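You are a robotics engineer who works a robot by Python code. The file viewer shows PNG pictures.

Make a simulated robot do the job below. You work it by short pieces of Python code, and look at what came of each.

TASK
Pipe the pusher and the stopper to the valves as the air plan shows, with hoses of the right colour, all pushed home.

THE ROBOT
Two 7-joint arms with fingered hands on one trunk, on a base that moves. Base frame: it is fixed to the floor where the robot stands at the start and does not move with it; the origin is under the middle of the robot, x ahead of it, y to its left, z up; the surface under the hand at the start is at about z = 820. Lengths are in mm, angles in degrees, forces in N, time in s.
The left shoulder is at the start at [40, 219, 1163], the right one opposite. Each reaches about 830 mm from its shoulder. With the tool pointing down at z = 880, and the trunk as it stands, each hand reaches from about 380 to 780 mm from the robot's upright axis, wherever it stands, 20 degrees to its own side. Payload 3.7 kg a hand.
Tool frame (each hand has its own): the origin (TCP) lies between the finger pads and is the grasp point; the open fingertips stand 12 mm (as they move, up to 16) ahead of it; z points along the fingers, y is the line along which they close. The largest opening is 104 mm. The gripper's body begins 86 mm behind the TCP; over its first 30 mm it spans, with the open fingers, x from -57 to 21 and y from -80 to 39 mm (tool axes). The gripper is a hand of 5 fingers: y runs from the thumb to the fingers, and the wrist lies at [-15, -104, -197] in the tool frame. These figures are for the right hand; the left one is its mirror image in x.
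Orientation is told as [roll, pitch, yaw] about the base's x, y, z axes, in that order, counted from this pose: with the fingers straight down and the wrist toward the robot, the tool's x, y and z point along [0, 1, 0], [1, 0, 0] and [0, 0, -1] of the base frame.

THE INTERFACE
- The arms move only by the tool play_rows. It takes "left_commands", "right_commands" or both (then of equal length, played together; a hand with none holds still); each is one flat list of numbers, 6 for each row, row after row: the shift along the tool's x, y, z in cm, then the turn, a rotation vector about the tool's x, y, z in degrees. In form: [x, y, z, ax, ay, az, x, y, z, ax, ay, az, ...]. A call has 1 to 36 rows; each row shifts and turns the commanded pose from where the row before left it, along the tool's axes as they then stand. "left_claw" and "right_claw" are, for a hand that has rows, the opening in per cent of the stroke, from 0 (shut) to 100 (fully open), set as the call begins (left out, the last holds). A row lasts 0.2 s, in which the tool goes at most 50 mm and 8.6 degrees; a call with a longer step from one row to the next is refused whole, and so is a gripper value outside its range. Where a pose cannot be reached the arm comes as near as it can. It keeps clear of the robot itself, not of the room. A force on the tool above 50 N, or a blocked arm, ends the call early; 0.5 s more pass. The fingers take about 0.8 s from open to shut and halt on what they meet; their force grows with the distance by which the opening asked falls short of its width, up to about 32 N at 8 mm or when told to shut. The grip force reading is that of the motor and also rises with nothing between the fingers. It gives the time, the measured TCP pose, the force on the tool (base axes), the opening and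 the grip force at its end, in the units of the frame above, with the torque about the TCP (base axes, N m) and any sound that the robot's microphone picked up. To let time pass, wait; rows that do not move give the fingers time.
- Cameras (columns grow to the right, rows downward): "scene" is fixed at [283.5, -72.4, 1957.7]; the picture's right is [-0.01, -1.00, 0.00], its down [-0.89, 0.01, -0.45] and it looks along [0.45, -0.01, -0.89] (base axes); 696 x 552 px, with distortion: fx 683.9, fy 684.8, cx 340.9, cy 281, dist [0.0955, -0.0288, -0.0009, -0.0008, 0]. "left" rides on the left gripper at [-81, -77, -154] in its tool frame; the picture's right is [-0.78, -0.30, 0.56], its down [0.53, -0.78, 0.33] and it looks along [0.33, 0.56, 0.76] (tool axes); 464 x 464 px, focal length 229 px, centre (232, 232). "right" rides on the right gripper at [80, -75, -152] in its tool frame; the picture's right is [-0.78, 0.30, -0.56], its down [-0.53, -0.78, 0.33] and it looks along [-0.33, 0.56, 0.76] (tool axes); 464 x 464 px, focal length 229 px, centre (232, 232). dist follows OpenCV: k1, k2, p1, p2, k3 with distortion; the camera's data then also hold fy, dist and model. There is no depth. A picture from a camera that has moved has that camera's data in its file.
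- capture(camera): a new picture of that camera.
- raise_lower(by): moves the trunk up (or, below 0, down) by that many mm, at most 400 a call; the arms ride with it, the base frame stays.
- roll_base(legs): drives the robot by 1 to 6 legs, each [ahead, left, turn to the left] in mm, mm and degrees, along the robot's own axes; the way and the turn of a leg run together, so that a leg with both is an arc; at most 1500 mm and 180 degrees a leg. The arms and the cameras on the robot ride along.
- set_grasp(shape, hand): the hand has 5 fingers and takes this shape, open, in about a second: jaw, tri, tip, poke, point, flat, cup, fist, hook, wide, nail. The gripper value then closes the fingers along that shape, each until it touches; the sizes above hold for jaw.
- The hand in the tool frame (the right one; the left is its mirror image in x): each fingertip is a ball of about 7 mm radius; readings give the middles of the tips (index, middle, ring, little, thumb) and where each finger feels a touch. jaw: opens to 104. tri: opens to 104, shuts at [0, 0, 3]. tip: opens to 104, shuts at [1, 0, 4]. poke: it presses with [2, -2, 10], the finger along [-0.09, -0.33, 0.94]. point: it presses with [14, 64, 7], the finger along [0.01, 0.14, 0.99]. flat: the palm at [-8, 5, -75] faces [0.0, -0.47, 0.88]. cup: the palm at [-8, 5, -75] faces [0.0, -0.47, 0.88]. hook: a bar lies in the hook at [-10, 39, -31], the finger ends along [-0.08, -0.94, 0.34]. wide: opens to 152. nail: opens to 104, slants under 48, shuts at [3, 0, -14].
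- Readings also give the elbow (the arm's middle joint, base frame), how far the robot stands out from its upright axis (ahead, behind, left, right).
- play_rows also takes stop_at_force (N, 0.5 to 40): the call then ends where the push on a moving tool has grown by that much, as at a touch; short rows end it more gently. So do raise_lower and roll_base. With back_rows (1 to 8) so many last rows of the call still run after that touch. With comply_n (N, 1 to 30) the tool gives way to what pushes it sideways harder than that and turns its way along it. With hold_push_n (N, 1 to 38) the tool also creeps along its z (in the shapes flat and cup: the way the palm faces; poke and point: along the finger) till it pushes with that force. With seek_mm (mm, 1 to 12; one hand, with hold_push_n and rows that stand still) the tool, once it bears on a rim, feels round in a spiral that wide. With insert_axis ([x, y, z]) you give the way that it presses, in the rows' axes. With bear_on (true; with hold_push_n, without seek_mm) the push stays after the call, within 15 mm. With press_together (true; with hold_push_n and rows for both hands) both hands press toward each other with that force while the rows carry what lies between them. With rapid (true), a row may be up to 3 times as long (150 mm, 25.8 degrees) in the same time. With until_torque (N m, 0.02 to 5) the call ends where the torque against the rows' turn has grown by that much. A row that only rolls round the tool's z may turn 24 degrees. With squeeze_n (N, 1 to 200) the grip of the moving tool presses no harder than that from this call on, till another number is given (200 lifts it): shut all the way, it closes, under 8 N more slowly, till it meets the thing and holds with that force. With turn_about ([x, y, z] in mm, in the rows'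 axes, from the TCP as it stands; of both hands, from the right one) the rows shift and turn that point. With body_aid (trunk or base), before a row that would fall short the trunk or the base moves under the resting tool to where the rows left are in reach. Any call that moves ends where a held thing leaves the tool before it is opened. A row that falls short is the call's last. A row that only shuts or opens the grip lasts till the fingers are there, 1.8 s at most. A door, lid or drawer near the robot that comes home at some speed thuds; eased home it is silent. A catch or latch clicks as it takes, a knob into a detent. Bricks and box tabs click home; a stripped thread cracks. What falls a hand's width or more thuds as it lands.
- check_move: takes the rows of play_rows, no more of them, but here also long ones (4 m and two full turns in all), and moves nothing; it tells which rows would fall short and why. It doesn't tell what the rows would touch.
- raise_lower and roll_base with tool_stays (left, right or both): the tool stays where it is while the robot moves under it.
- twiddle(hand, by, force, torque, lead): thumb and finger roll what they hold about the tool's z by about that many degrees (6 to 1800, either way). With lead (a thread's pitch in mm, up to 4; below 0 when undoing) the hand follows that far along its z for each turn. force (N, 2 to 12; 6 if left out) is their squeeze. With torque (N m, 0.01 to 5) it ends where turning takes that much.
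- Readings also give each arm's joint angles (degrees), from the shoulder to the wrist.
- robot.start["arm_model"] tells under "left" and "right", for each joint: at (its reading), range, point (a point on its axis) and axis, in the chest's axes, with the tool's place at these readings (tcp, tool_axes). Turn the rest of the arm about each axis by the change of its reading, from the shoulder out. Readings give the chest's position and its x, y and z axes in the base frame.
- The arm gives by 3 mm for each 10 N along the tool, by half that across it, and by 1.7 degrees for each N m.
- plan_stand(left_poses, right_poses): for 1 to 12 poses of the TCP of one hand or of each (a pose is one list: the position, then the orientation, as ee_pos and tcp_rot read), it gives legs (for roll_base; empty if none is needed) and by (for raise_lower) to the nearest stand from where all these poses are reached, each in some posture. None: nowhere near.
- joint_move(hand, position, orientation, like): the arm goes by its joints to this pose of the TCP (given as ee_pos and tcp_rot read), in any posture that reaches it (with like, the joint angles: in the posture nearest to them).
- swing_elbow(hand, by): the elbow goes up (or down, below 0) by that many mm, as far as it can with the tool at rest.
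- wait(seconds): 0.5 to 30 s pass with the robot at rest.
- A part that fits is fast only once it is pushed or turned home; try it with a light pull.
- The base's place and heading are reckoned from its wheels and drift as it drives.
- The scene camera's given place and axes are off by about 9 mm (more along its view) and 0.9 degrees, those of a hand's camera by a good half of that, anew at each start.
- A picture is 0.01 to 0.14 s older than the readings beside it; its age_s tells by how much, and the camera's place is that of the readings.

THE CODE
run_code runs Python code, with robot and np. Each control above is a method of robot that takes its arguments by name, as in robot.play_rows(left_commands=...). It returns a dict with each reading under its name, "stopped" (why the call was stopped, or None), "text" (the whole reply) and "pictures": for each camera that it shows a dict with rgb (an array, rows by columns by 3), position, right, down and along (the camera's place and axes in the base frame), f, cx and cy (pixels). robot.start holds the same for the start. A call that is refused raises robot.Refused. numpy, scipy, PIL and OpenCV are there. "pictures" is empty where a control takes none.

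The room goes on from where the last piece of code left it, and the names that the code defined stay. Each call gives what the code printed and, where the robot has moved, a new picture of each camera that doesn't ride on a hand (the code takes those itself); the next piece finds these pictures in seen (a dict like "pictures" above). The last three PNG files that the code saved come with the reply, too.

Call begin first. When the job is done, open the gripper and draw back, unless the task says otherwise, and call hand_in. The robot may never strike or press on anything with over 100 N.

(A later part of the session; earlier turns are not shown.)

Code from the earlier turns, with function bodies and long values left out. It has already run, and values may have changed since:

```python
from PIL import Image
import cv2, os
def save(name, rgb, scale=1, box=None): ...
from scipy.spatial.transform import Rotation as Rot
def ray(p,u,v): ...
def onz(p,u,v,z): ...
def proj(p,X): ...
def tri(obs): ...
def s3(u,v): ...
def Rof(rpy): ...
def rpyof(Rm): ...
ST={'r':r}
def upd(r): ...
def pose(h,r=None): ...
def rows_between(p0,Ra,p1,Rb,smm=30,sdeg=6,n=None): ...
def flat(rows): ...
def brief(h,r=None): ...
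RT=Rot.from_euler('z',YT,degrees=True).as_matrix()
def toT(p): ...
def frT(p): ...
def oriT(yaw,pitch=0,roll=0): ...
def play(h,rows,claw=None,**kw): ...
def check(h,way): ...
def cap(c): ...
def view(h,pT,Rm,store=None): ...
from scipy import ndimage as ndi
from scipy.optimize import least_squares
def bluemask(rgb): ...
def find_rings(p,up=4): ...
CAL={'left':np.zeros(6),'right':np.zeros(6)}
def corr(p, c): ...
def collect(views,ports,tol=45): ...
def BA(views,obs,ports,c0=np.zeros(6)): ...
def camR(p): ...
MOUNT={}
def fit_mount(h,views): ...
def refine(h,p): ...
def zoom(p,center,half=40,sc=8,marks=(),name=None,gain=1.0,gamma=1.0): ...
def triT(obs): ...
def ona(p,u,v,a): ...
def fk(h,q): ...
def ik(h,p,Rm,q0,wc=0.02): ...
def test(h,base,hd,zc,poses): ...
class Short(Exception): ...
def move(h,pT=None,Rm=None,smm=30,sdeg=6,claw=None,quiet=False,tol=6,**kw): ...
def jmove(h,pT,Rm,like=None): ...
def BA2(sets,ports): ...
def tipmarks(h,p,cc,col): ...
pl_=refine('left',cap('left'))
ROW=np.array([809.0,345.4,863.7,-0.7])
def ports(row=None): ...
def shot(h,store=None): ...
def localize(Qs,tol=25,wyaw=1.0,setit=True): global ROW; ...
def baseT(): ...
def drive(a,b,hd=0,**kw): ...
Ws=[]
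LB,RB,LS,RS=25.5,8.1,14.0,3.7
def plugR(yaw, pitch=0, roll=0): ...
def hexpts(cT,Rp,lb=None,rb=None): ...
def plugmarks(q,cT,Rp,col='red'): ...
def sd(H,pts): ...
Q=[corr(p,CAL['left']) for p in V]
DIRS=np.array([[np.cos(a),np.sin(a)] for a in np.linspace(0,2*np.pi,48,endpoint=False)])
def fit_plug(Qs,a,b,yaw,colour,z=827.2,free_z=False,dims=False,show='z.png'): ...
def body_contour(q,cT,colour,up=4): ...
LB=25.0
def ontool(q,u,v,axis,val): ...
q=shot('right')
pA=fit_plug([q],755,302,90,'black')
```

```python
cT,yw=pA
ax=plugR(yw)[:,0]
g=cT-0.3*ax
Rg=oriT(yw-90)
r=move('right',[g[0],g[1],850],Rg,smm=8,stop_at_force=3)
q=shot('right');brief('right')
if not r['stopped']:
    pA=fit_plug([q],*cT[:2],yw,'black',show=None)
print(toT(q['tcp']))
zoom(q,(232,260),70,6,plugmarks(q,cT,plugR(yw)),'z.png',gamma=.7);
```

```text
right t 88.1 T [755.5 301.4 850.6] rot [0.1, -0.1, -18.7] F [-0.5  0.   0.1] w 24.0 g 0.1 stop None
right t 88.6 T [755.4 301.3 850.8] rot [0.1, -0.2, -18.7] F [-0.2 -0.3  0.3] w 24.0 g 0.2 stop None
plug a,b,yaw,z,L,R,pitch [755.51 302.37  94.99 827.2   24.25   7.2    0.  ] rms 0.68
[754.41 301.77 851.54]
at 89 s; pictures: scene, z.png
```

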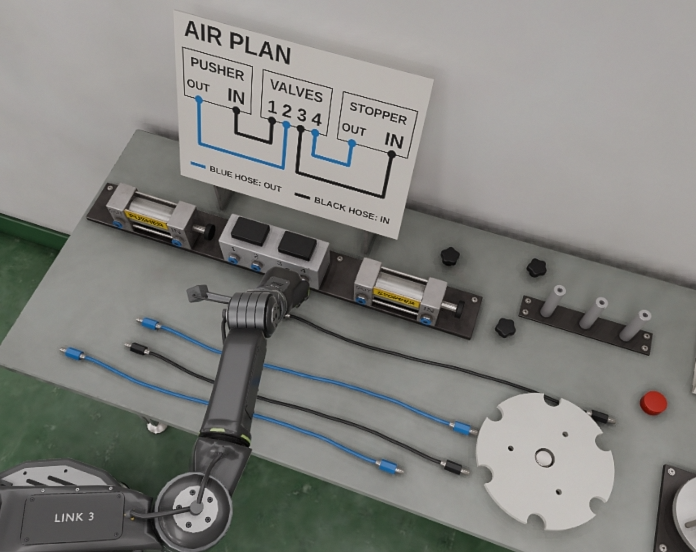

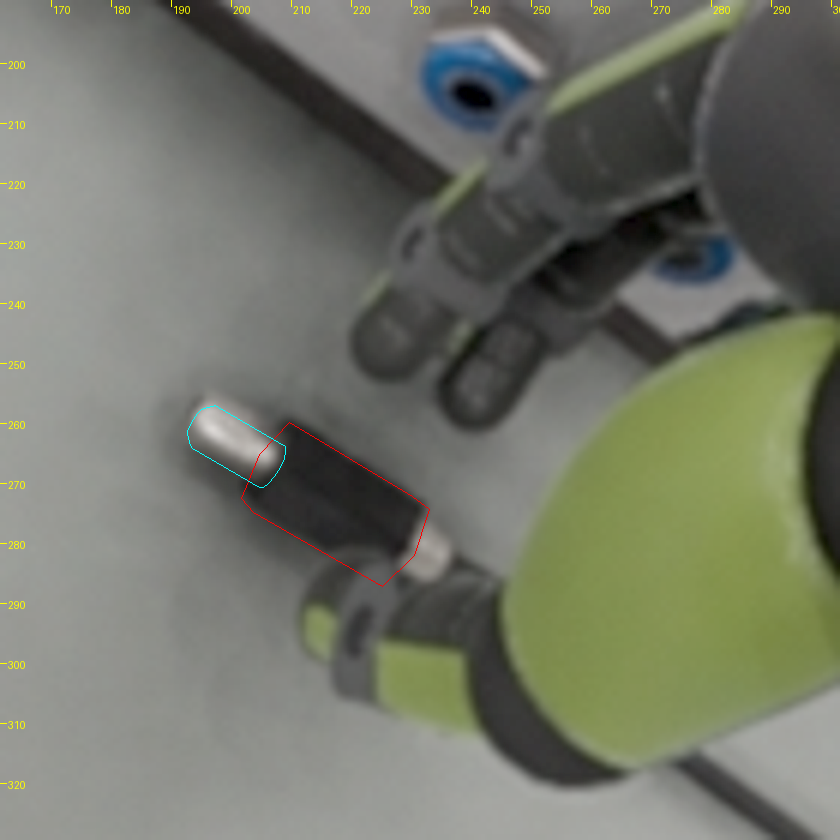

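```python
def rel(h,dT,smm=3,claw=None,n=None,tail=0,**kw):
    p,Rm=pose(h);d=Rm.T@frT(dT);n=n or max(1,int(np.ceil(np.linalg.norm(d)/smm)))
    r=play(h,[list(d/n/10)+[0,0,0]]*n+[[0]*6]*tail,claw,**kw);brief(h,r);return r
r=rel('right',[0,0,-14],smm=4,stop_at_force=3)
if not r['stopped']: r=rel('right',[0,0,-10],smm=1,stop_at_force=2.5)
print(r['text'])
q=shot('right');brief('right');print(toT(q['tcp']))
zoom(q,(232,260),70,6,plugmarks(q,cT,plugR(yw)),'z.png',gamma=.7);
```

```text
right t 89.8 T [754.8 300.6 836.2] rot [0.1, -0.2, -18.7] F [-0.4  0.1  0.7] w 24.0 g 0.2 stop None
right t 91.8 T [756.3 302.2 831.6] rot [0.1, -0.1, -18.7] F [0.9 0.1 0.3] w 26.7 g 0.0 stop stopped in row 8 (right hand): the force on the tool changed by as much as was asked; the commanded pose now lies on the row's line, as far along as the tool got
t: 91.8
left_ee_pos: [936.1, 737.1, 1105.5]
left_tcp_rot: [0.0, 0.0, -20.0]
left_force: [-0.7, -0.1, -0.3]
left_ft_torque: [-0.01, 0.0, -0.02]
left_gripper_width: 15.0
left_gripper_force: 0.2
left_shape: tri
left_fingertips: [[-9.4, 15.2, 4.0], [9.2, 15.2, 4.6], [25.6, -7.0, -54.9], [37.1, -8.3, -61.9], [0.0, -16.1, 3.5]]
left_joint angles: [87.7, 71.7, -61.2, 128.8, 75.3, -90.4, 54.5]
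left_elbow: [778.1, 1051.2, 1190.6]
right_ee_pos: [814.0, 25.3, 831.6]
right_tcp_rot: [0.1, -0.1, -18.7]
right_force: [0.9, -0.2, 0.3]
right_ft_torque: [0.0, 0.0, -0.01]
right_gripper_width: 26.7
right_gripper_force: 0.0
right_shape: tri
right_fingertips: [[8.2, 20.4, 3.5], [-9.2, 19.5, 4.9], [-25.7, -6.5, -54.1], [-35.8, -7.7, -61.1], [0.1, -20.7, 3.3]]
right_touch: [-, -, -, -, [3.4, -23.9, 12.3]]
right_joint angles: [42.1, 62.4, -50.5, 80.2, -117.4, 45.5, -166.2]
right_elbow: [423.5, 111.0, 1075.8]
right joints allow a turn about the tool's z of: [140.0, 0.0]
trunk travel left (down, up): [-425.0, 46.0]
robot x, y, heading: [450.0, 620.5, -20.7]
stands out: [609.0, 326.0, 586.0, 563.0]
chest position: [452.1, 623.1, 1187.9]
chest axes: [[0.9366, -0.3504, -0.0016], [0.3504, 0.9366, 0.0003], [0.0014, -0.0008, 1.0]]
stopped in row 8 (right hand): the force on the tool changed by as much as was asked; the commanded pose now lies on the row's line, as far along as the tool got
right t 92.4 T [756.2 302.1 831.6] rot [0.1, -0.2, -18.7] F [ 0.3 -0.1  0.6] w 26.8 g 0.0 stop None
[754.61 301.2  832.42]
at 92 s; pictures: scene, z.png
```

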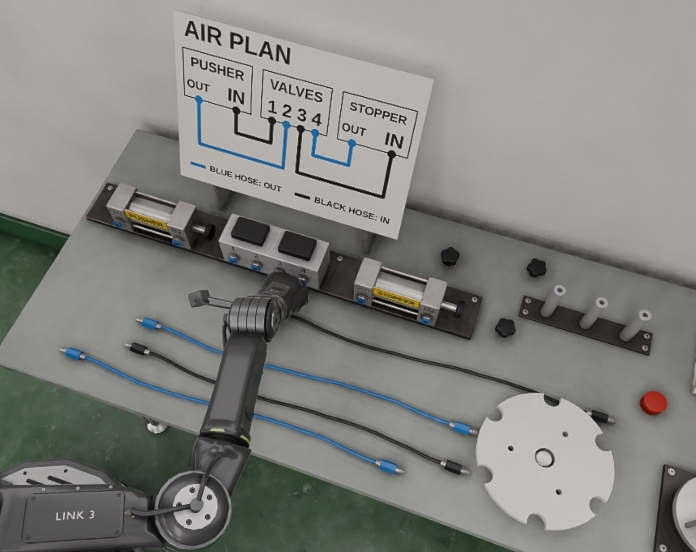

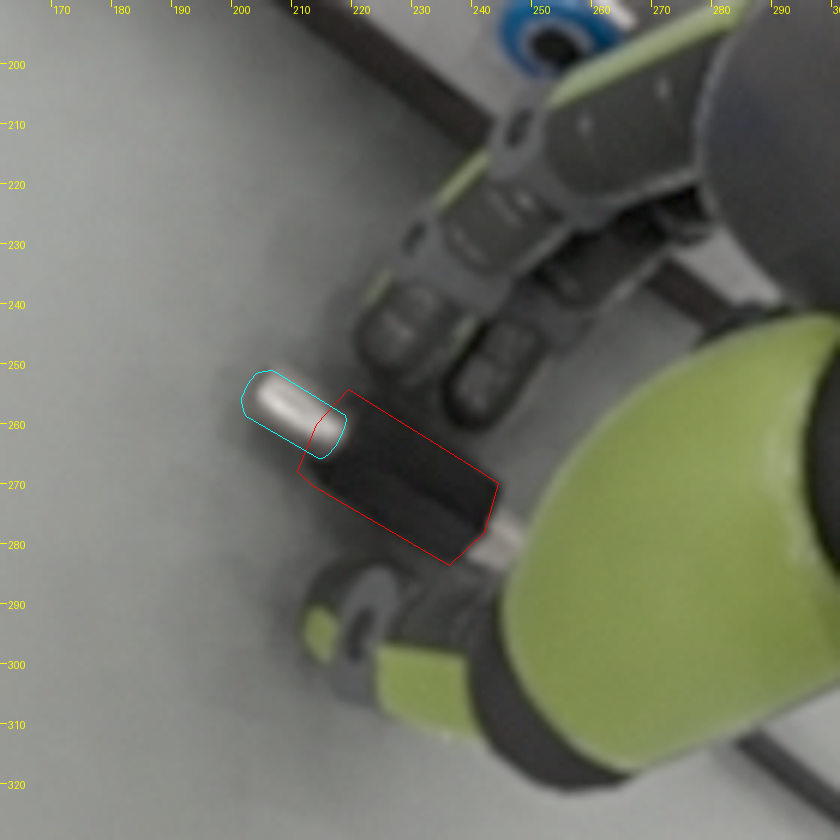

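```python
def fing(h):
    r=ST['r'];print('  tips',[r[h+'_fingertips'][i] for i in (0,1,4)],'touch',r.get(h+'_touch'))
r=play('right',[[0]*6]*5,0,squeeze_n=12);brief('right');fing('right')
q=shot('right');a=zoom(q,(228,268),45,8,plugmarks(q,cT,plugR(yw)),gamma=.6)
r=rel('right',[0,0,12],smm=3);fing('right')
q=shot('right');b=zoom(q,(228,268),45,8,plugmarks(q,cT+[0,0,12],plugR(yw)),gamma=.6)
Image.fromarray(np.hstack([a,b])).save('z.png')
```

```text
right t 93.9 T [755.9 302.  831.9] rot [0.1, -0.1, -18.7] F [-0.   0.1  1.2] w 11.6 g 12.5 stop None
  tips [[8.3, 11.9, 4.4], [-8.3, 10.7, 3.6], [-0.3, -14.8, 3.1]] touch [[7.8, 6.6, 5.1], [-7.7, 6.3, 5.1], None, None, [-0.3, -11.1, 5.2]]
right t 95.6 T [754.8 302.1 843.5] rot [0.1, -0.2, -18.7] F [-0.8  0.4  0. ] w 11.7 g 12.2 stop None
  tips [[9.2, 12.2, 3.9], [-8.3, 10.7, 3.6], [-0.3, -14.8, 3.1]] touch [[8.5, 7.1, 4.1], [-8.1, 7.1, 4.9], None, None, [-0.1, -10.7, 5.1]]
at 96 s; pictures: scene, z.png
```

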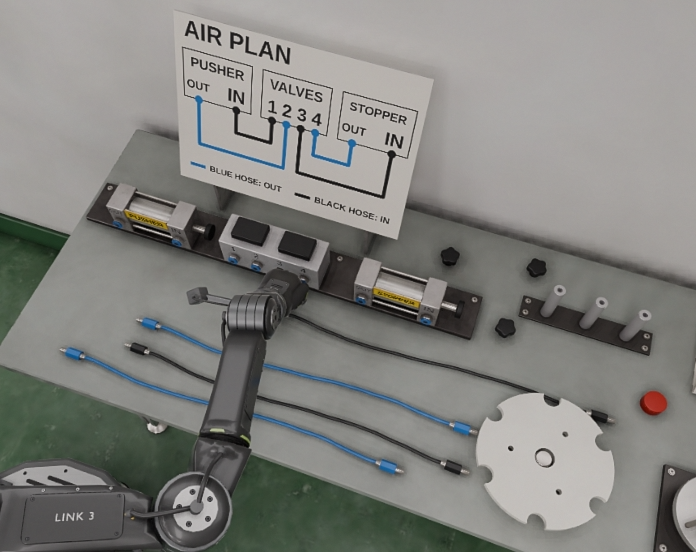

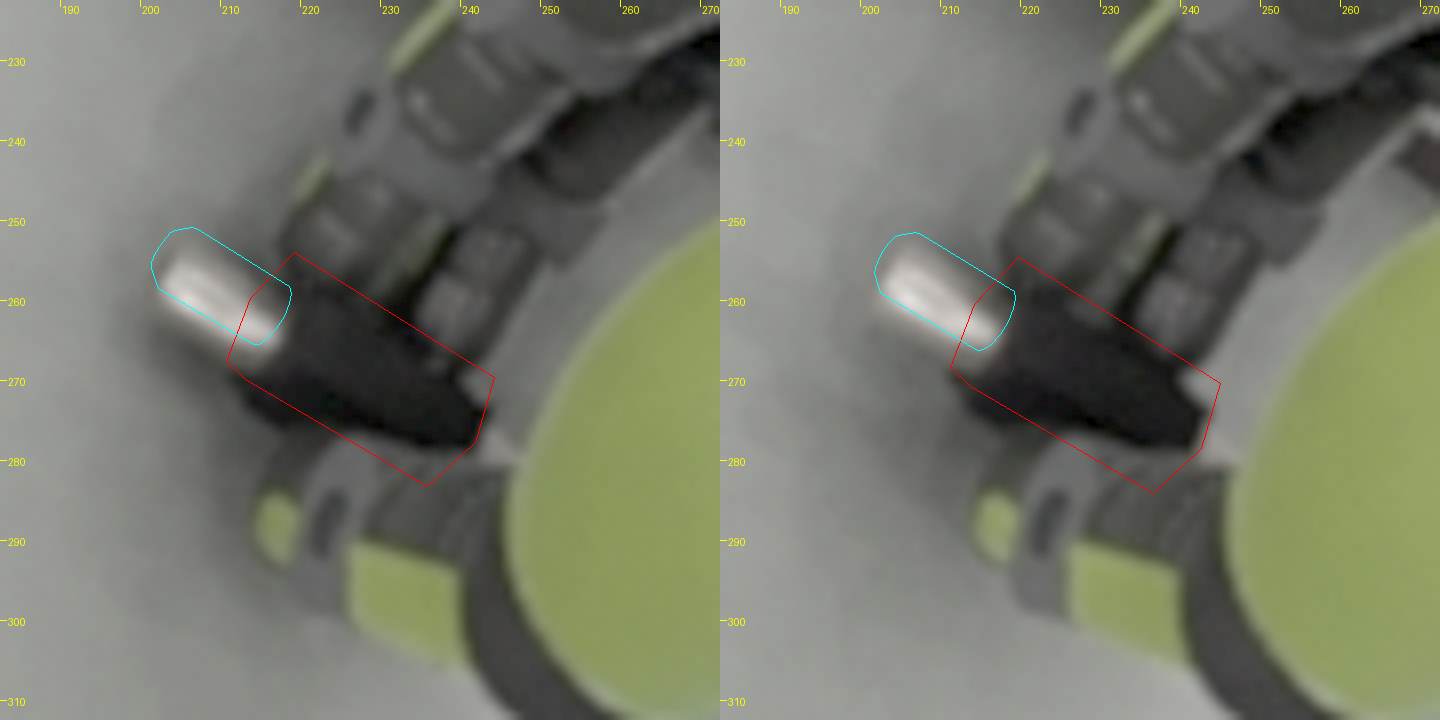

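```python
r=play('right',[[0]*6]*3,0,squeeze_n=30);brief('right');fing('right')
move('right',[745,330,875],oriT(-5),smm=10)
move('right',[740,430,880],oriT(-25),smm=15,sdeg=4);fing('right')
q=shot('right');save('r.png',q['rgb'],2);print(ST['r']['right_joint angles'])
```

```text
right t 97.2 T [754.8 302.2 843.6] rot [0.1, -0.2, -18.7] F [ 0.1 -0.1  0.1] w 6.1 g 15.1 stop None
  tips [[7.8, 5.2, 2.0], [-7.6, 4.4, 0.7], [1.3, -0.7, -0.2]] touch None
right t 98.1 T [754.  306.4 848.2] rot [0.3, 0.0, -19.9] F [-0.5 -0.1 -0.1] w 0.1 g 29.5 stop stopped in row 3 (right hand): the held thing left the tool; the commanded pose is now the measured one
t: 98.1
left_ee_pos: [936.0, 736.9, 1105.6]
left_tcp_rot: [0.0, 0.0, -20.0]
left_force: [0.5, 0.0, 0.8]
left_ft_torque: [-0.02, 0.0, 0.01]
left_gripper_width: 15.0
left_gripper_force: 0.0
left_shape: tri
left_fingertips: [[-9.4, 15.2, 4.0], [9.2, 15.2, 4.6], [25.6, -7.0, -54.9], [37.1, -8.3, -61.9], [0.0, -16.1, 3.5]]
left_joint angles: [87.7, 71.7, -61.2, 128.8, 75.3, -90.4, 54.5]
left_elbow: [775.7, 1050.8, 1193.9]
right_ee_pos: [813.3, 30.1, 848.2]
right_tcp_rot: [0.3, 0.0, -19.9]
right_force: [-0.5, 0.1, -0.1]
right_ft_torque: [0.01, 0.03, 0.07]
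right_gripper_width: 0.1
right_gripper_force: 29.5
right_shape: tri
right_fingertips: [[9.3, 3.9, 3.5], [-8.7, 2.0, 1.6], [-25.1, -6.7, -59.0], [-36.1, -8.6, -65.1], [1.0, 0.4, 1.4]]
right_joint angles: [43.0, 63.6, -50.2, 83.3, -118.8, 48.0, -162.6]
right_elbow: [421.4, 106.3, 1083.8]
right joints allow a turn about the tool's z of: [140.0, 0.0]
trunk travel left (down, up): [-425.0, 46.0]
robot x, y, heading: [450.0, 620.6, -20.7]
stands out: [594.0, 326.0, 586.0, 566.0]
chest position: [452.1, 624.2, 1186.9]
chest axes: [[0.9366, -0.3505, -0.0017], [0.3505, 0.9366, 0.0005], [0.0014, -0.0011, 1.0]]
stopped in row 3 (right hand): the held thing left the tool; the commanded pose is now the measured one
Traceback (most recent call last):
  File "code26", line 3, in <module>
    move('right',[745,330,875],oriT(-5),smm=10)
    ~~~~^^^^^^^^^^^^^^^^^^^^^^^^^^^^^^^^^^^^^^^
  File "code15", line 13, in move
    print(r['text']);raise Short()
                     ^^^^^^^^^^^^^
Short
at 98 s; pictures: scene
```

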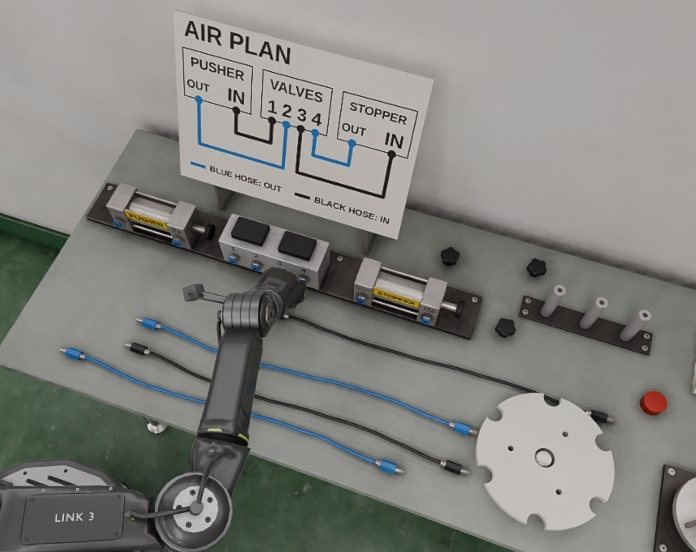

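```python
move('right',[750,298,885],oriT(0),smm=10)
r=play('right',[[0]*6]*4,28);fing('right')
q=shot('right');save('r.png',q['rgb'],2)
pA=fit_plug([q],755,302,90,'black')
```

```text
right t 99.4 T [748.2 297.7 885.4] rot [0.3, -0.1, -19.9] F [ 0.2 -0.2  0. ] w 0.1 g 30.2 stop None
  tips [[8.7, 22.3, 4.0], [-8.9, 21.6, 3.7], [-0.2, -22.6, 2.9]] touch None
plug a,b,yaw,z,L,R,pitch [751.45 302.31  94.65 827.2   24.2    7.63   0.  ] rms 0.31
at 102 s; pictures: scene, r.png, z.png
```

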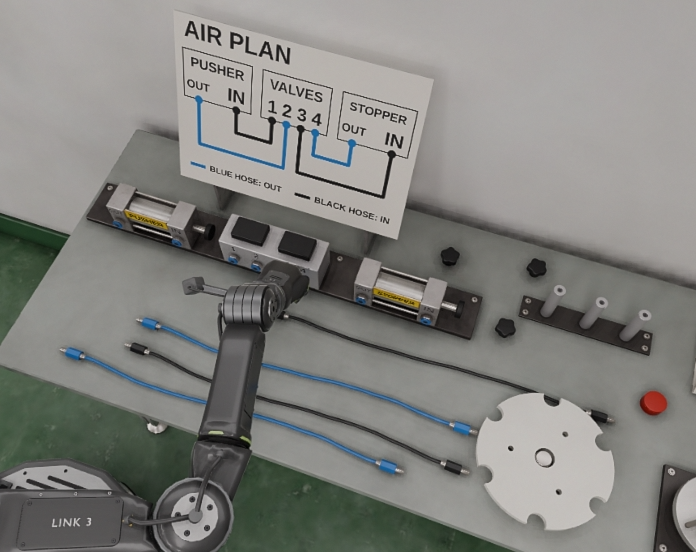

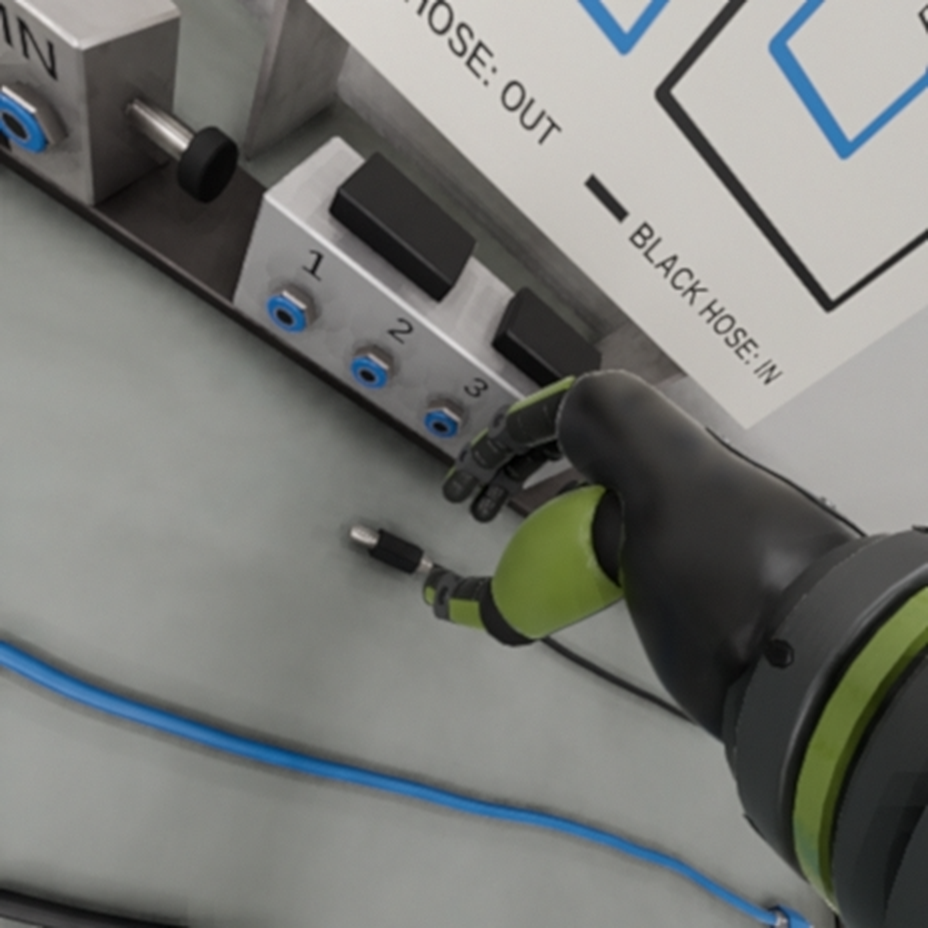

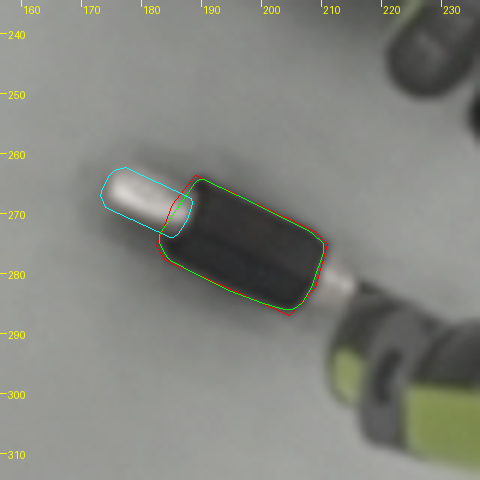

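```python
def yaw_for(h,yw): return yw-90 if h=='right' else yw+90
def descend(h,cT,yw,back=0.3,side=1.0):
    ax=plugR(yw)[:,0];Rg=oriT(yaw_for(h,yw));g=cT-back*ax+side*(RT.T@Rg[:,1])
    r=move(h,[g[0],g[1],850],Rg,smm=8,stop_at_force=3)
    if r['stopped']: raise Short()
    q=shot(h);t=(toT(q['tcp'])+toT(ST['r'][h+'_ee_pos']))/2;e=g-t;print('err',e[:2])
    r=rel(h,[e[0],e[1],837-t[2]],smm=4,stop_at_force=3)
    if not r['stopped']: r=rel(h,[0,0,-10],smm=1,stop_at_force=2.5)
    fing(h);return r
def inhand(h,q,name=None,c=None,half=40,sc=9):
    s=1 if h=='right' else -1
    c=c if c is not None else np.array([0,-1.5,4.8])
    Rp=RT.T@q['R']@np.diag([s,s,1.])
    cT=toT(q['tcp']+q['R']@c)
    return zoom(q,proj(q,frT(cT)),half,sc,plugmarks(q,cT,Rp),name,gamma=.6)
cT,yw=pA
descend('right',cT,yw)
r=play('right',[[0]*6]*4,hold_push_n=4);brief('right');fing('right')
r=play('right',[[0]*6]*6,0,squeeze_n=12,hold_push_n=4);brief('right');fing('right')
a=inhand('right',shot('right'))
r=rel('right',[0,0,6],smm=2);fing('right')
b=inhand('right',shot('right'))
Image.fromarray(np.hstack([a,b])).save('z.png')
```

```text
right t 103.5 T [753.  302.2 849.5] rot [-0.5, 0.2, -15.5] F [-0.3 -0.7 -0.1] w 29.0 g 0.1 stop None
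err [-0.39  0.25]
right t 105.3 T [752.1 301.1 837. ] rot [-0.5, 0.2, -15.5] F [0.  0.5 0.3] w 29.0 g 0.1 stop None
right t 107.3 T [754.8 300.8 831.4] rot [-0.5, 0.2, -15.5] F [ 1.6 -0.3  1.7] w 29.2 g 0.1 stop stopped in row 8 (right hand): the force on the tool changed by as much as was asked; the commanded pose now lies on the row's line, as far along as the tool got
  tips [[8.7, 22.3, 4.0], [-8.9, 21.6, 3.7], [0.1, -21.6, 2.8]] touch [None, None, None, None, [3.6, -25.7, 12.4]]
right t 108.3 T [754.3 302.4 831.4] rot [-0.6, 0.2, -15.5] F [-0.  -0.9  3.6] w 30.0 g 0.0 stop None
  tips [[8.7, 22.3, 4.0], [-8.9, 21.6, 3.7], [-0.1, -23.6, 3.2]] touch [[13.3, 22.2, 11.9], None, None, None, [3.0, -26.1, 12.6]]
right t 110.0 T [754.3 302.4 831.8] rot [-0.5, 0.1, -15.5] F [-0.8  0.1  4.2] w 10.4 g 12.0 stop None
  tips [[9.0, 12.1, 4.1], [-9.2, 11.1, 4.5], [-0.2, -15.8, 2.7]] touch [[9.0, 7.1, 4.9], [-8.7, 6.0, 5.2], None, None, [-0.1, -11.1, 5.5]]
right t 111.7 T [754.4 302.3 836.4] rot [-0.5, 0.1, -15.6] F [ 0.8  0.8 -0.1] w 9.7 g 12.2 stop None
  tips [[9.0, 12.1, 4.1], [-9.2, 11.1, 4.5], [-0.2, -15.8, 2.7]] touch [[9.1, 6.9, 5.0], [-8.5, 5.4, 6.5], None, None, [0.1, -11.3, 6.4]]
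at 112 s; pictures: scene, z.png
```

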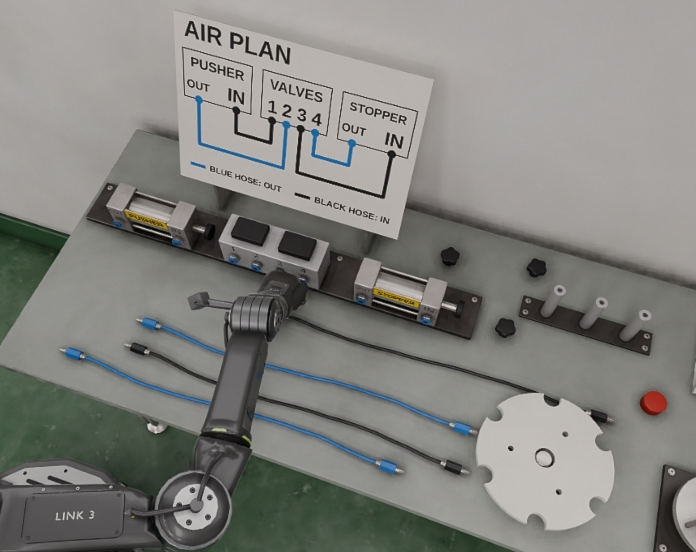

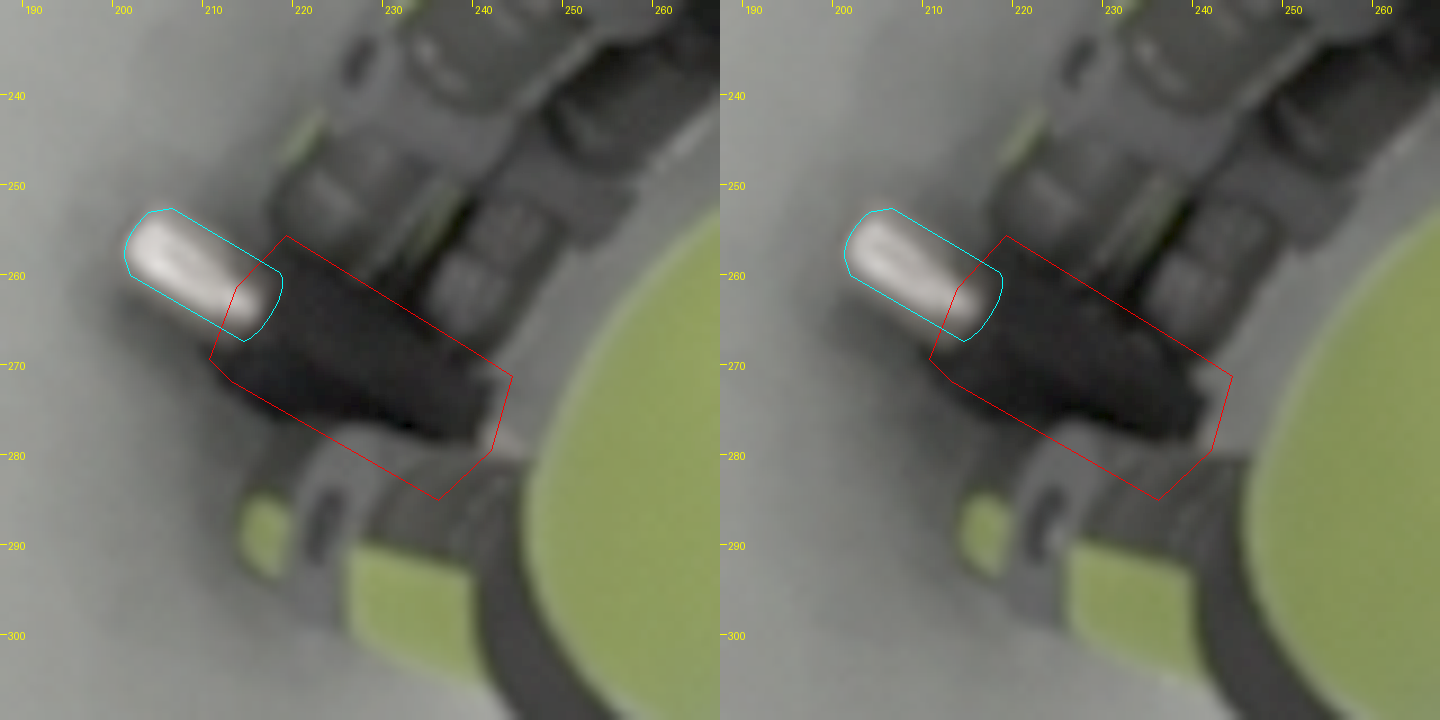

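```python
for i in range(4):
    upd(robot.wait(seconds=1.5));brief('right');fing('right')
b=inhand('right',shot('right'),'z.png')
```

```text
right t 113.7 T [753.9 302.4 836. ] rot [-0.5, 0.1, -15.5] F [-0.   0.2 -0.5] w 9.9 g 11.9 stop None
  tips [[9.0, 12.1, 4.1], [-8.0, 11.4, 3.6], [-0.2, -15.5, 2.9]] touch [[8.6, 6.8, 4.6], [-8.2, 5.8, 6.5], None, None, [-0.2, -11.5, 6.1]]
right t 115.2 T [753.9 302.4 836. ] rot [-0.5, 0.1, -15.5] F [-0.  -0.  -0.2] w 9.9 g 12.2 stop None
  tips [[9.0, 12.1, 4.1], [-8.0, 11.4, 3.6], [-0.2, -15.5, 2.9]] touch [[9.4, 7.1, 4.6], [-8.1, 6.2, 5.6], None, None, [-0.2, -11.2, 5.8]]
right t 116.7 T [753.9 302.4 836. ] rot [-0.5, 0.1, -15.5] F [-0.2 -0.2 -0.1] w 9.9 g 11.8 stop None
  tips [[9.0, 12.1, 4.1], [-8.0, 11.4, 3.6], [-0.2, -15.5, 2.9]] touch [[9.3, 6.9, 5.0], [-7.9, 5.9, 6.1], None, None, [0.2, -11.1, 6.4]]
right t 118.2 T [754.  302.5 836. ] rot [-0.5, 0.1, -15.5] F [-0.1 -0.2 -0.2] w 10.6 g 11.9 stop None
  tips [[9.0, 12.1, 4.1], [-9.0, 9.7, 3.0], [-0.2, -15.5, 2.9]] touch [[8.9, 7.2, 5.2], [-9.2, 6.2, 6.3], None, None, [0.1, -11.4, 5.5]]
at 119 s; pictures: scene, z.png
```

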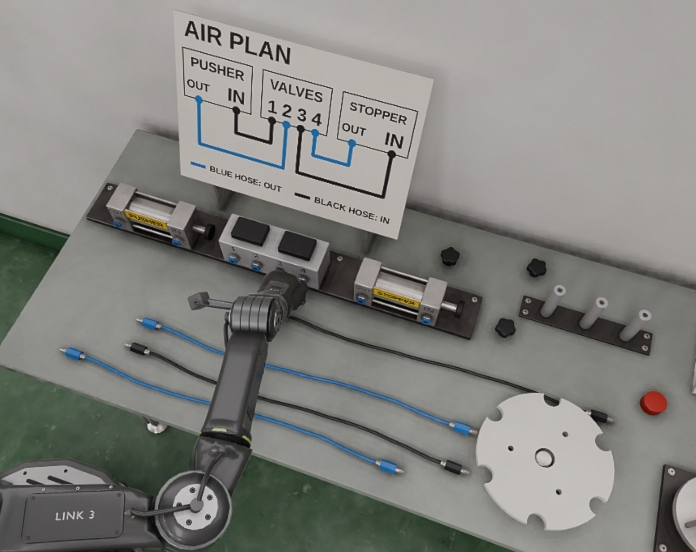

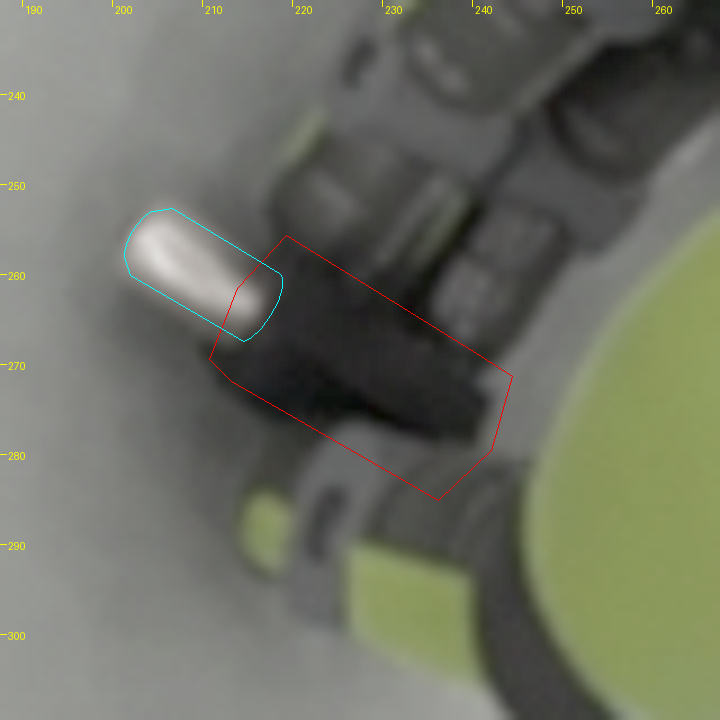

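```python
move('right',[745,330,850],oriT(0),smm=8)
move('right',[742,430,855],oriT(-20),smm=12,sdeg=3);fing('right')
q=shot('right');a=inhand('right',q)
move('right',[745,500,862],oriT(-50),smm=10,sdeg=4);fing('right')
q=shot('right');b=inhand('right',q);save('r.png',q['rgb'],2);print(ST['r']['right_joint angles'])
Image.fromarray(np.hstack([a,b])).save('z.png')
```

```text
right t 120.1 T [744.1 330.  850.8] rot [0.1, -0.1, -19.7] F [-0.3 -0.3  0. ] w 10.5 g 12.0 stop None
right t 123.0 T [742.4 427.7 854.1] rot [0.2, 0.0, -39.9] F [-0.5  0.4  0.4] w 10.5 g 12.1 stop None
  tips [[7.9, 10.5, 4.8], [-9.2, 10.3, 3.6], [-1.5, -15.3, 3.3]] touch [[7.8, 7.4, 5.1], [-9.8, 6.6, 5.5], None, None, [-1.1, -10.6, 5.6]]
right t 125.6 T [746.4 501.4 863.2] rot [-0.4, -0.1, -70.1] F [0.  0.  0.6] w 9.3 g 12.2 stop None
  tips [[8.6, 11.1, 2.8], [-9.2, 10.3, 3.6], [-1.5, -15.3, 3.3]] touch [[8.1, 7.2, 4.9], [-9.0, 5.4, 6.1], None, None, [-1.0, -11.5, 6.5]]
[53.6, 34.3, -62.0, 95.4, -156.3, 103.0, -85.6]
at 126 s; pictures: scene, r.png, z.png
```

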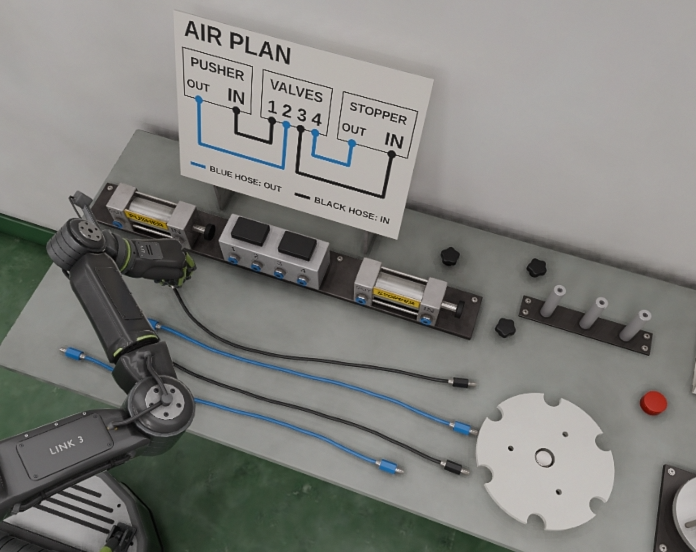

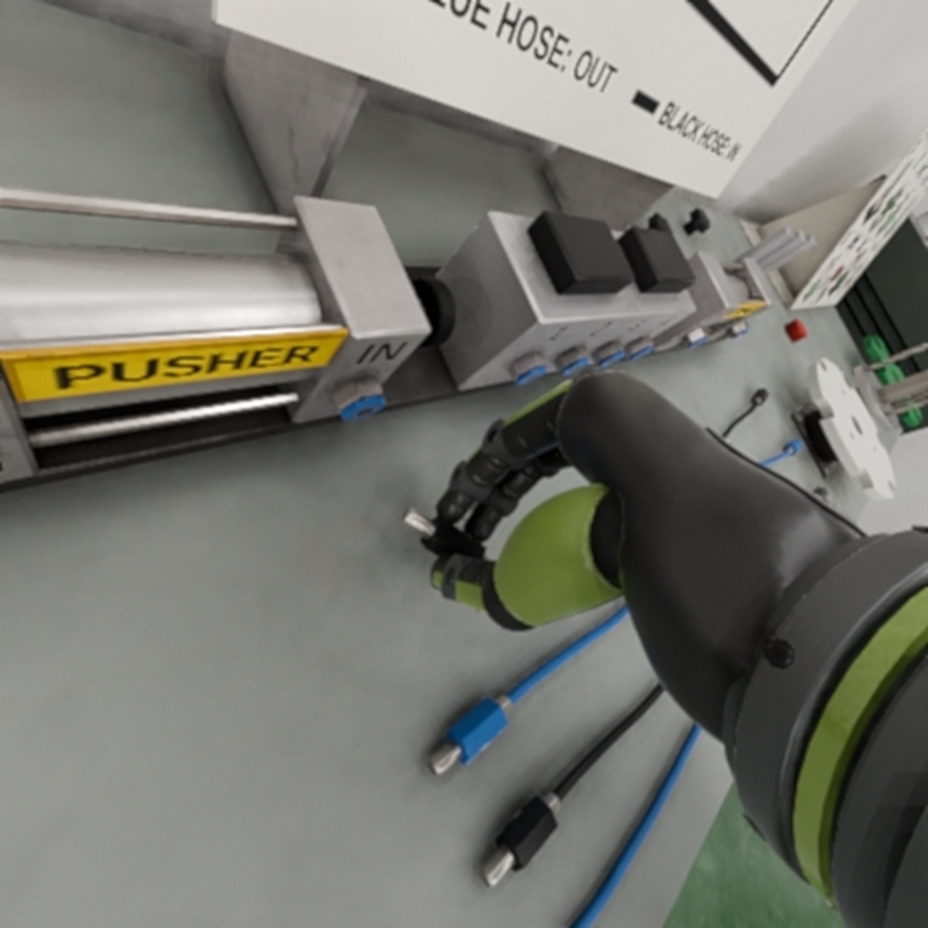

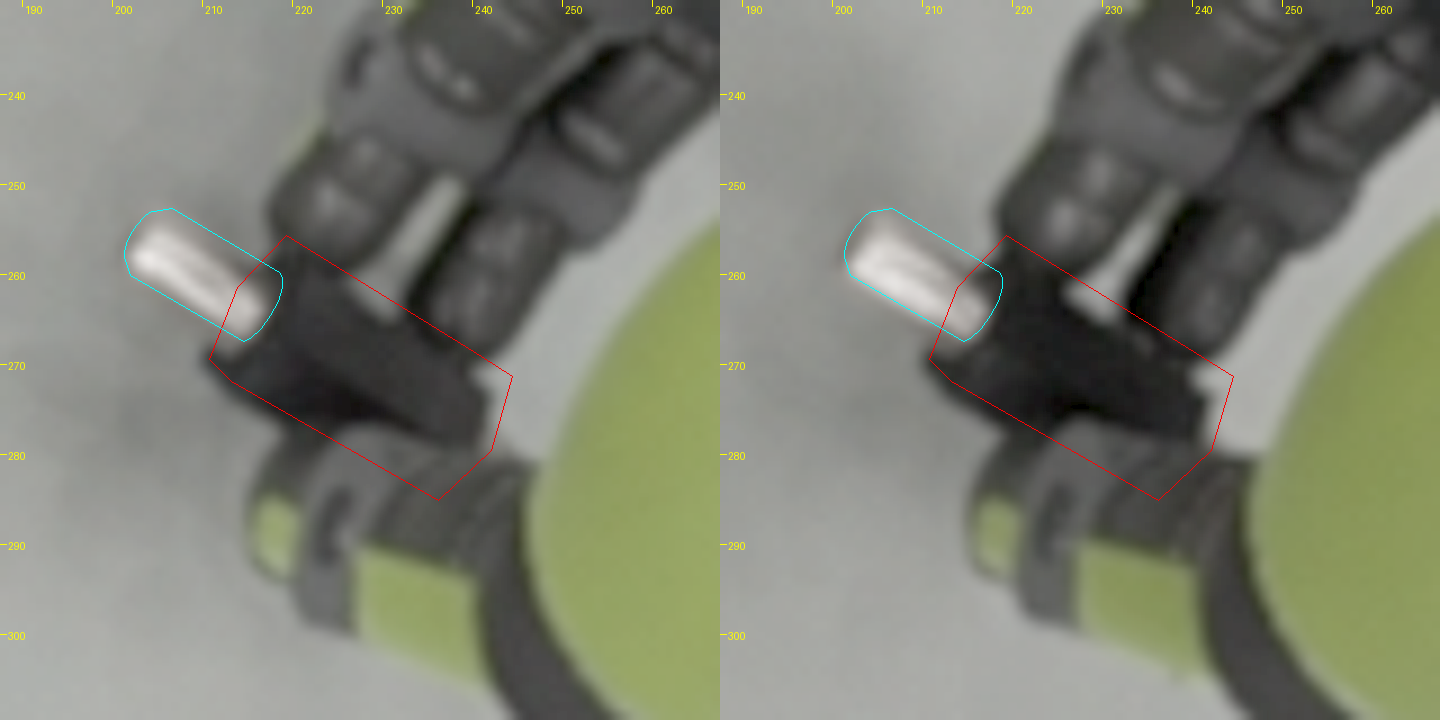

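```python
PP=ports();print(PP['PI'])
check('right',[([752,522,869],oriT(-90)),([800,522,869],oriT(-90))])
move('right',[752,522,869],oriT(-90),smm=10,sdeg=4);fing('right');print(ST['r']['right_joint angles'])
q=shot('right');b=inhand('right',q);save('r.png',q['rgb'],2)
def portmarks(q,k,col='red',row=None):
    row=ROW if row is None else row
    c=ports(row)[k];Rp=plugR(row[3]);an=np.linspace(0,2*np.pi,25);m=[]
    for rr in (4.3,9.5): m.append(('l',[proj(q,frT(c+Rp@np.array([0,rr*np.cos(a),rr*np.sin(a)]))) for a in an],col))
    return m
a=zoom(q,proj(q,frT(PP['PI'])),40,9,portmarks(q,'PI'))
Image.fromarray(np.hstack([a,b])).save('z.png')
```

```text
[809.31 522.53 864.1 ]
every row is in reach
right fingertips at the last pose, as now bent (base frame): [[934.0, 203.0, 867.0], [918.0, 209.0, 866.0], [908.0, 229.0, 936.0], [897.0, 235.0, 940.0], [934.0, 231.0, 867.0]]
right t 127.5 T [745.8 508.3 865.6] rot [0.0, 0.2, -84.5] F [0.  0.  0.2] w 0.0 g 5.7 stop stopped in row 5 (right hand): the held thing left the tool; the commanded pose is now the measured one
t: 127.5
left_ee_pos: [935.3, 737.5, 1104.2]
left_tcp_rot: [-0.1, 0.0, -20.0]
left_force: [0.3, 0.0, 0.9]
left_ft_torque: [0.03, 0.01, 0.0]
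left_gripper_width: 15.0
left_gripper_force: 0.1
left_shape: tri
left_fingertips: [[-9.4, 15.2, 4.0], [9.2, 15.2, 4.6], [25.6, -7.0, -54.9], [37.1, -8.3, -61.9], [0.0, -16.1, 3.5]]
left_joint angles: [87.5, 71.9, -61.2, 129.1, 75.2, -90.2, 54.6]
left_elbow: [777.5, 1054.2, 1192.5]
right_ee_pos: [874.7, 222.6, 865.6]
right_tcp_rot: [0.0, 0.2, -84.5]
right_force: [0.0, 0.0, 0.2]
right_ft_torque: [0.0, -0.01, 0.0]
right_gripper_width: 0.0
right_gripper_force: 5.7
right_shape: tri
right_fingertips: [[9.1, 6.1, 4.6], [-8.9, 4.0, 4.0], [-25.4, -6.9, -56.3], [-36.0, -7.9, -62.0], [0.2, -7.7, 3.0]]
right_joint angles: [58.4, 30.1, -66.8, 89.3, -152.0, 109.6, -71.3]
right_elbow: [591.2, 186.9, 1047.2]
right joints allow a turn about the tool's z of: [100.0, -90.0]
trunk travel left (down, up): [-425.0, 46.0]
robot x, y, heading: [450.0, 620.6, -20.7]
stands out: [577.0, 325.0, 587.0, 438.0]
chest position: [452.5, 624.9, 1188.7]
chest axes: [[0.9366, -0.3504, -0.0019], [0.3504, 0.9366, -0.0005], [0.0019, -0.0002, 1.0]]
stopped in row 5 (right hand): the held thing left the tool; the commanded pose is now the measured one
Traceback (most recent call last):
  File "code31", line 4, in <module>
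    move('right',[752,522,869],oriT(-90),smm=10,sdeg=4);fing('right');print(ST['r']['right_joint angles'])
    ~~~~^^^^^^^^^^^^^^^^^^^^^^^^^^^^^^^^^^^^^^^^^^^^^^^
  File "code15", line 13, in move
    print(r['text']);raise Short()
                     ^^^^^^^^^^^^^
Short
at 128 s; pictures: scene
```

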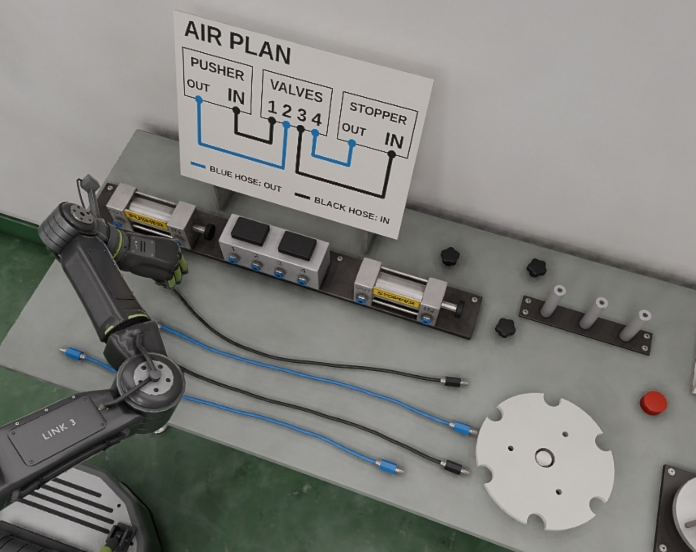

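```python
move('right',[735,500,910],oriT(-45),smm=15)
q=shot('right');save('r.png',q['rgb'],2)
move('right',[660,520,1000],oriT(0),claw=16)
# left camera level with the right fingertips, looking along -b
def cam_pose(h,camT,target,roll=0):
    Rm,t=MOUNT[h];al=frT(np.array(target,float)-camT);al/=np.linalg.norm(al)
    rt=np.cross(al,[0,0,1.]);rt/=np.linalg.norm(rt);dn=np.cross(al,rt)
    C=np.array([rt,dn,al]).T@Rot.from_euler('z',roll,degrees=True).as_matrix()
    Rt=C@Rm.T;return toT(frT(camT)-Rt@t),Rt
for roll in (0,30,60,90,-30):
    pT,Rt=cam_pose('left',np.array([660,720,1000.]),[900,480,1000],roll);print(roll,pT,rpyof(Rt))
    check('left',[(pT,Rt)])
```

```text
right t 128.8 T [736.9 501.7 911.3] rot [0.1, -0.1, -65.0] F [-0.3 -0.   0.8] w 0.0 g 12.4 stop None
right t 131.3 T [660.  518.6 999.2] rot [0.0, -0.3, -19.9] F [-0.6 -0.3  0. ] w 18.1 g 0.0 stop None
0 [792.93 587.96 965.9 ] [-58.09 -50.98 -36.97]
every row is in reach
left fingertips at the last pose, as now bent (base frame): [[946.0, 271.0, 982.0], [961.0, 272.0, 973.0], [974.0, 335.0, 967.0], [985.0, 342.0, 962.0], [938.0, 284.0, 954.0]]
30 [804.93 599.96 970.79] [ -7.5  -55.16 -78.38]
every row is in reach
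left fingertips at the last pose, as now bent (base frame): [[955.0, 275.0, 983.0], [973.0, 277.0, 982.0], [984.0, 339.0, 996.0], [995.0, 347.0, 998.0], [960.0, 294.0, 957.0]]
60 [813.59 608.62 983.5 ] [  32.02  -40.14 -108.36]
every row is in reach
left fingertips at the last pose, as now bent (base frame): [[962.0, 279.0, 988.0], [979.0, 280.0, 996.0], [979.0, 337.0, 1026.0], [988.0, 344.0, 1035.0], [978.0, 303.0, 973.0]]
90 [ 816.6   611.62 1000.63] [  54.39  -17.21 -119.42]
every row is in reach
left fingertips at the last pose, as now bent (base frame): [[967.0, 281.0, 997.0], [978.0, 279.0, 1011.0], [961.0, 329.0, 1050.0], [965.0, 333.0, 1063.0], [986.0, 306.0, 996.0]]
-30 [780.82 575.84 970.16] [-89.32 -31.66 -15.76]
every row is in reach
left fingertips at the last pose, as now bent (base frame): [[937.0, 267.0, 987.0], [947.0, 265.0, 972.0], [952.0, 325.0, 947.0], [960.0, 330.0, 936.0], [917.0, 274.0, 963.0]]
at 131 s; pictures: scene, r.png
```

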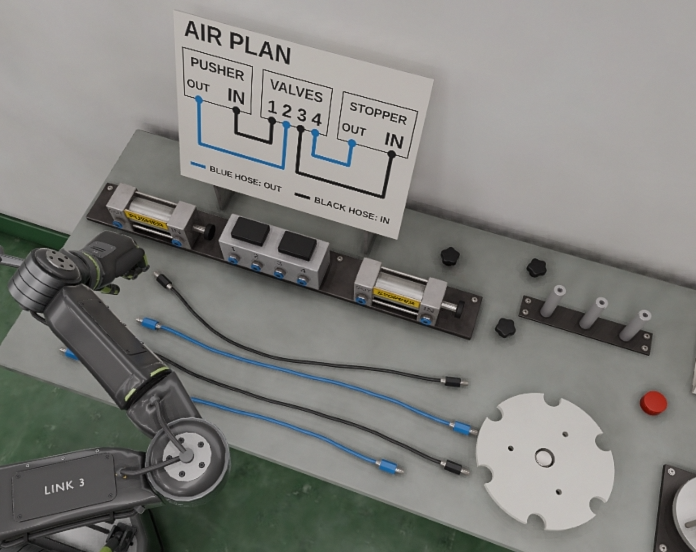

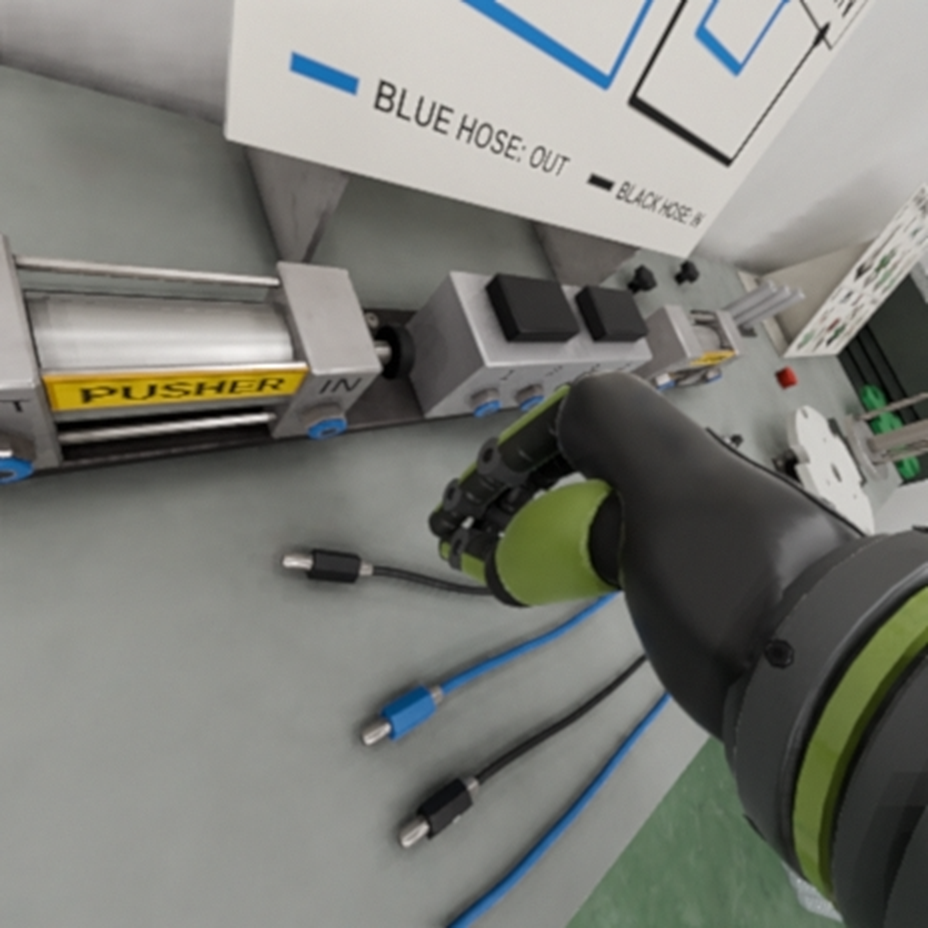

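```python
pT,Rt=cam_pose('left',np.array([660,690,995.]),[860,440,995],30);print(pT)
move('left',pT,Rt)
ims=[]
def sideview(label):
    q=shot('left');p,Rr=pose('right');m=[]
    for t in np.array(ST['r']['right_fingertips'])[[0,1,4]]:
        X=p+Rr@t;m.append(('c',proj(q,X),1,'red'))
    print(label,ST['r']['right_gripper_width'],ST['r']['right_fingertips'])
    ims.append(zoom(q,proj(q,p+Rr@np.array([0,0,-15])),65,5,m,gamma=.6));return q
q=sideview('tri');save('l.png',q['rgb'],2)
for sh in ('jaw','tip','nail'):
    upd(robot.set_grasp(shape=sh,hand='right'));play('right',[[0]*6]*6,16);sideview(sh)
Image.fromarray(np.vstack([np.hstack(ims[:2]),np.hstack(ims[2:])])).save('z.png')
```

```text
[790.78 554.68 965.79]
left t 135.3 T [789.9 554.  966.4] rot [-7.4, -55.1, -84.9] F [ 0.1 -0.1  0. ] w 15.0 g 0.0 stop None
tri 18.1 [[8.6, 14.8, 4.2], [-8.7, 15.3, 4.6], [-25.1, -6.7, -56.4], [-36.6, -8.8, -62.2], [-0.1, -16.1, 2.5]]
jaw 17.3 [[6.4, 15.9, 3.6], [-11.8, 14.5, 3.6], [-27.2, 16.5, 0.1], [-42.9, 17.9, -11.8], [0.0, -15.4, 2.7]]
tip 14.4 [[0.7, 15.6, 4.3], [-9.0, -3.6, -47.7], [-24.7, -7.5, -55.4], [-36.0, -7.8, -62.2], [-0.1, -16.3, 2.6]]
nail 17.3 [[2.4, 16.3, -13.2], [-9.0, -3.6, -47.7], [-24.8, -7.3, -54.9], [-36.0, -7.8, -62.2], [2.1, -16.1, -15.5]]
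at 149 s; pictures: scene, l.png, z.png
```

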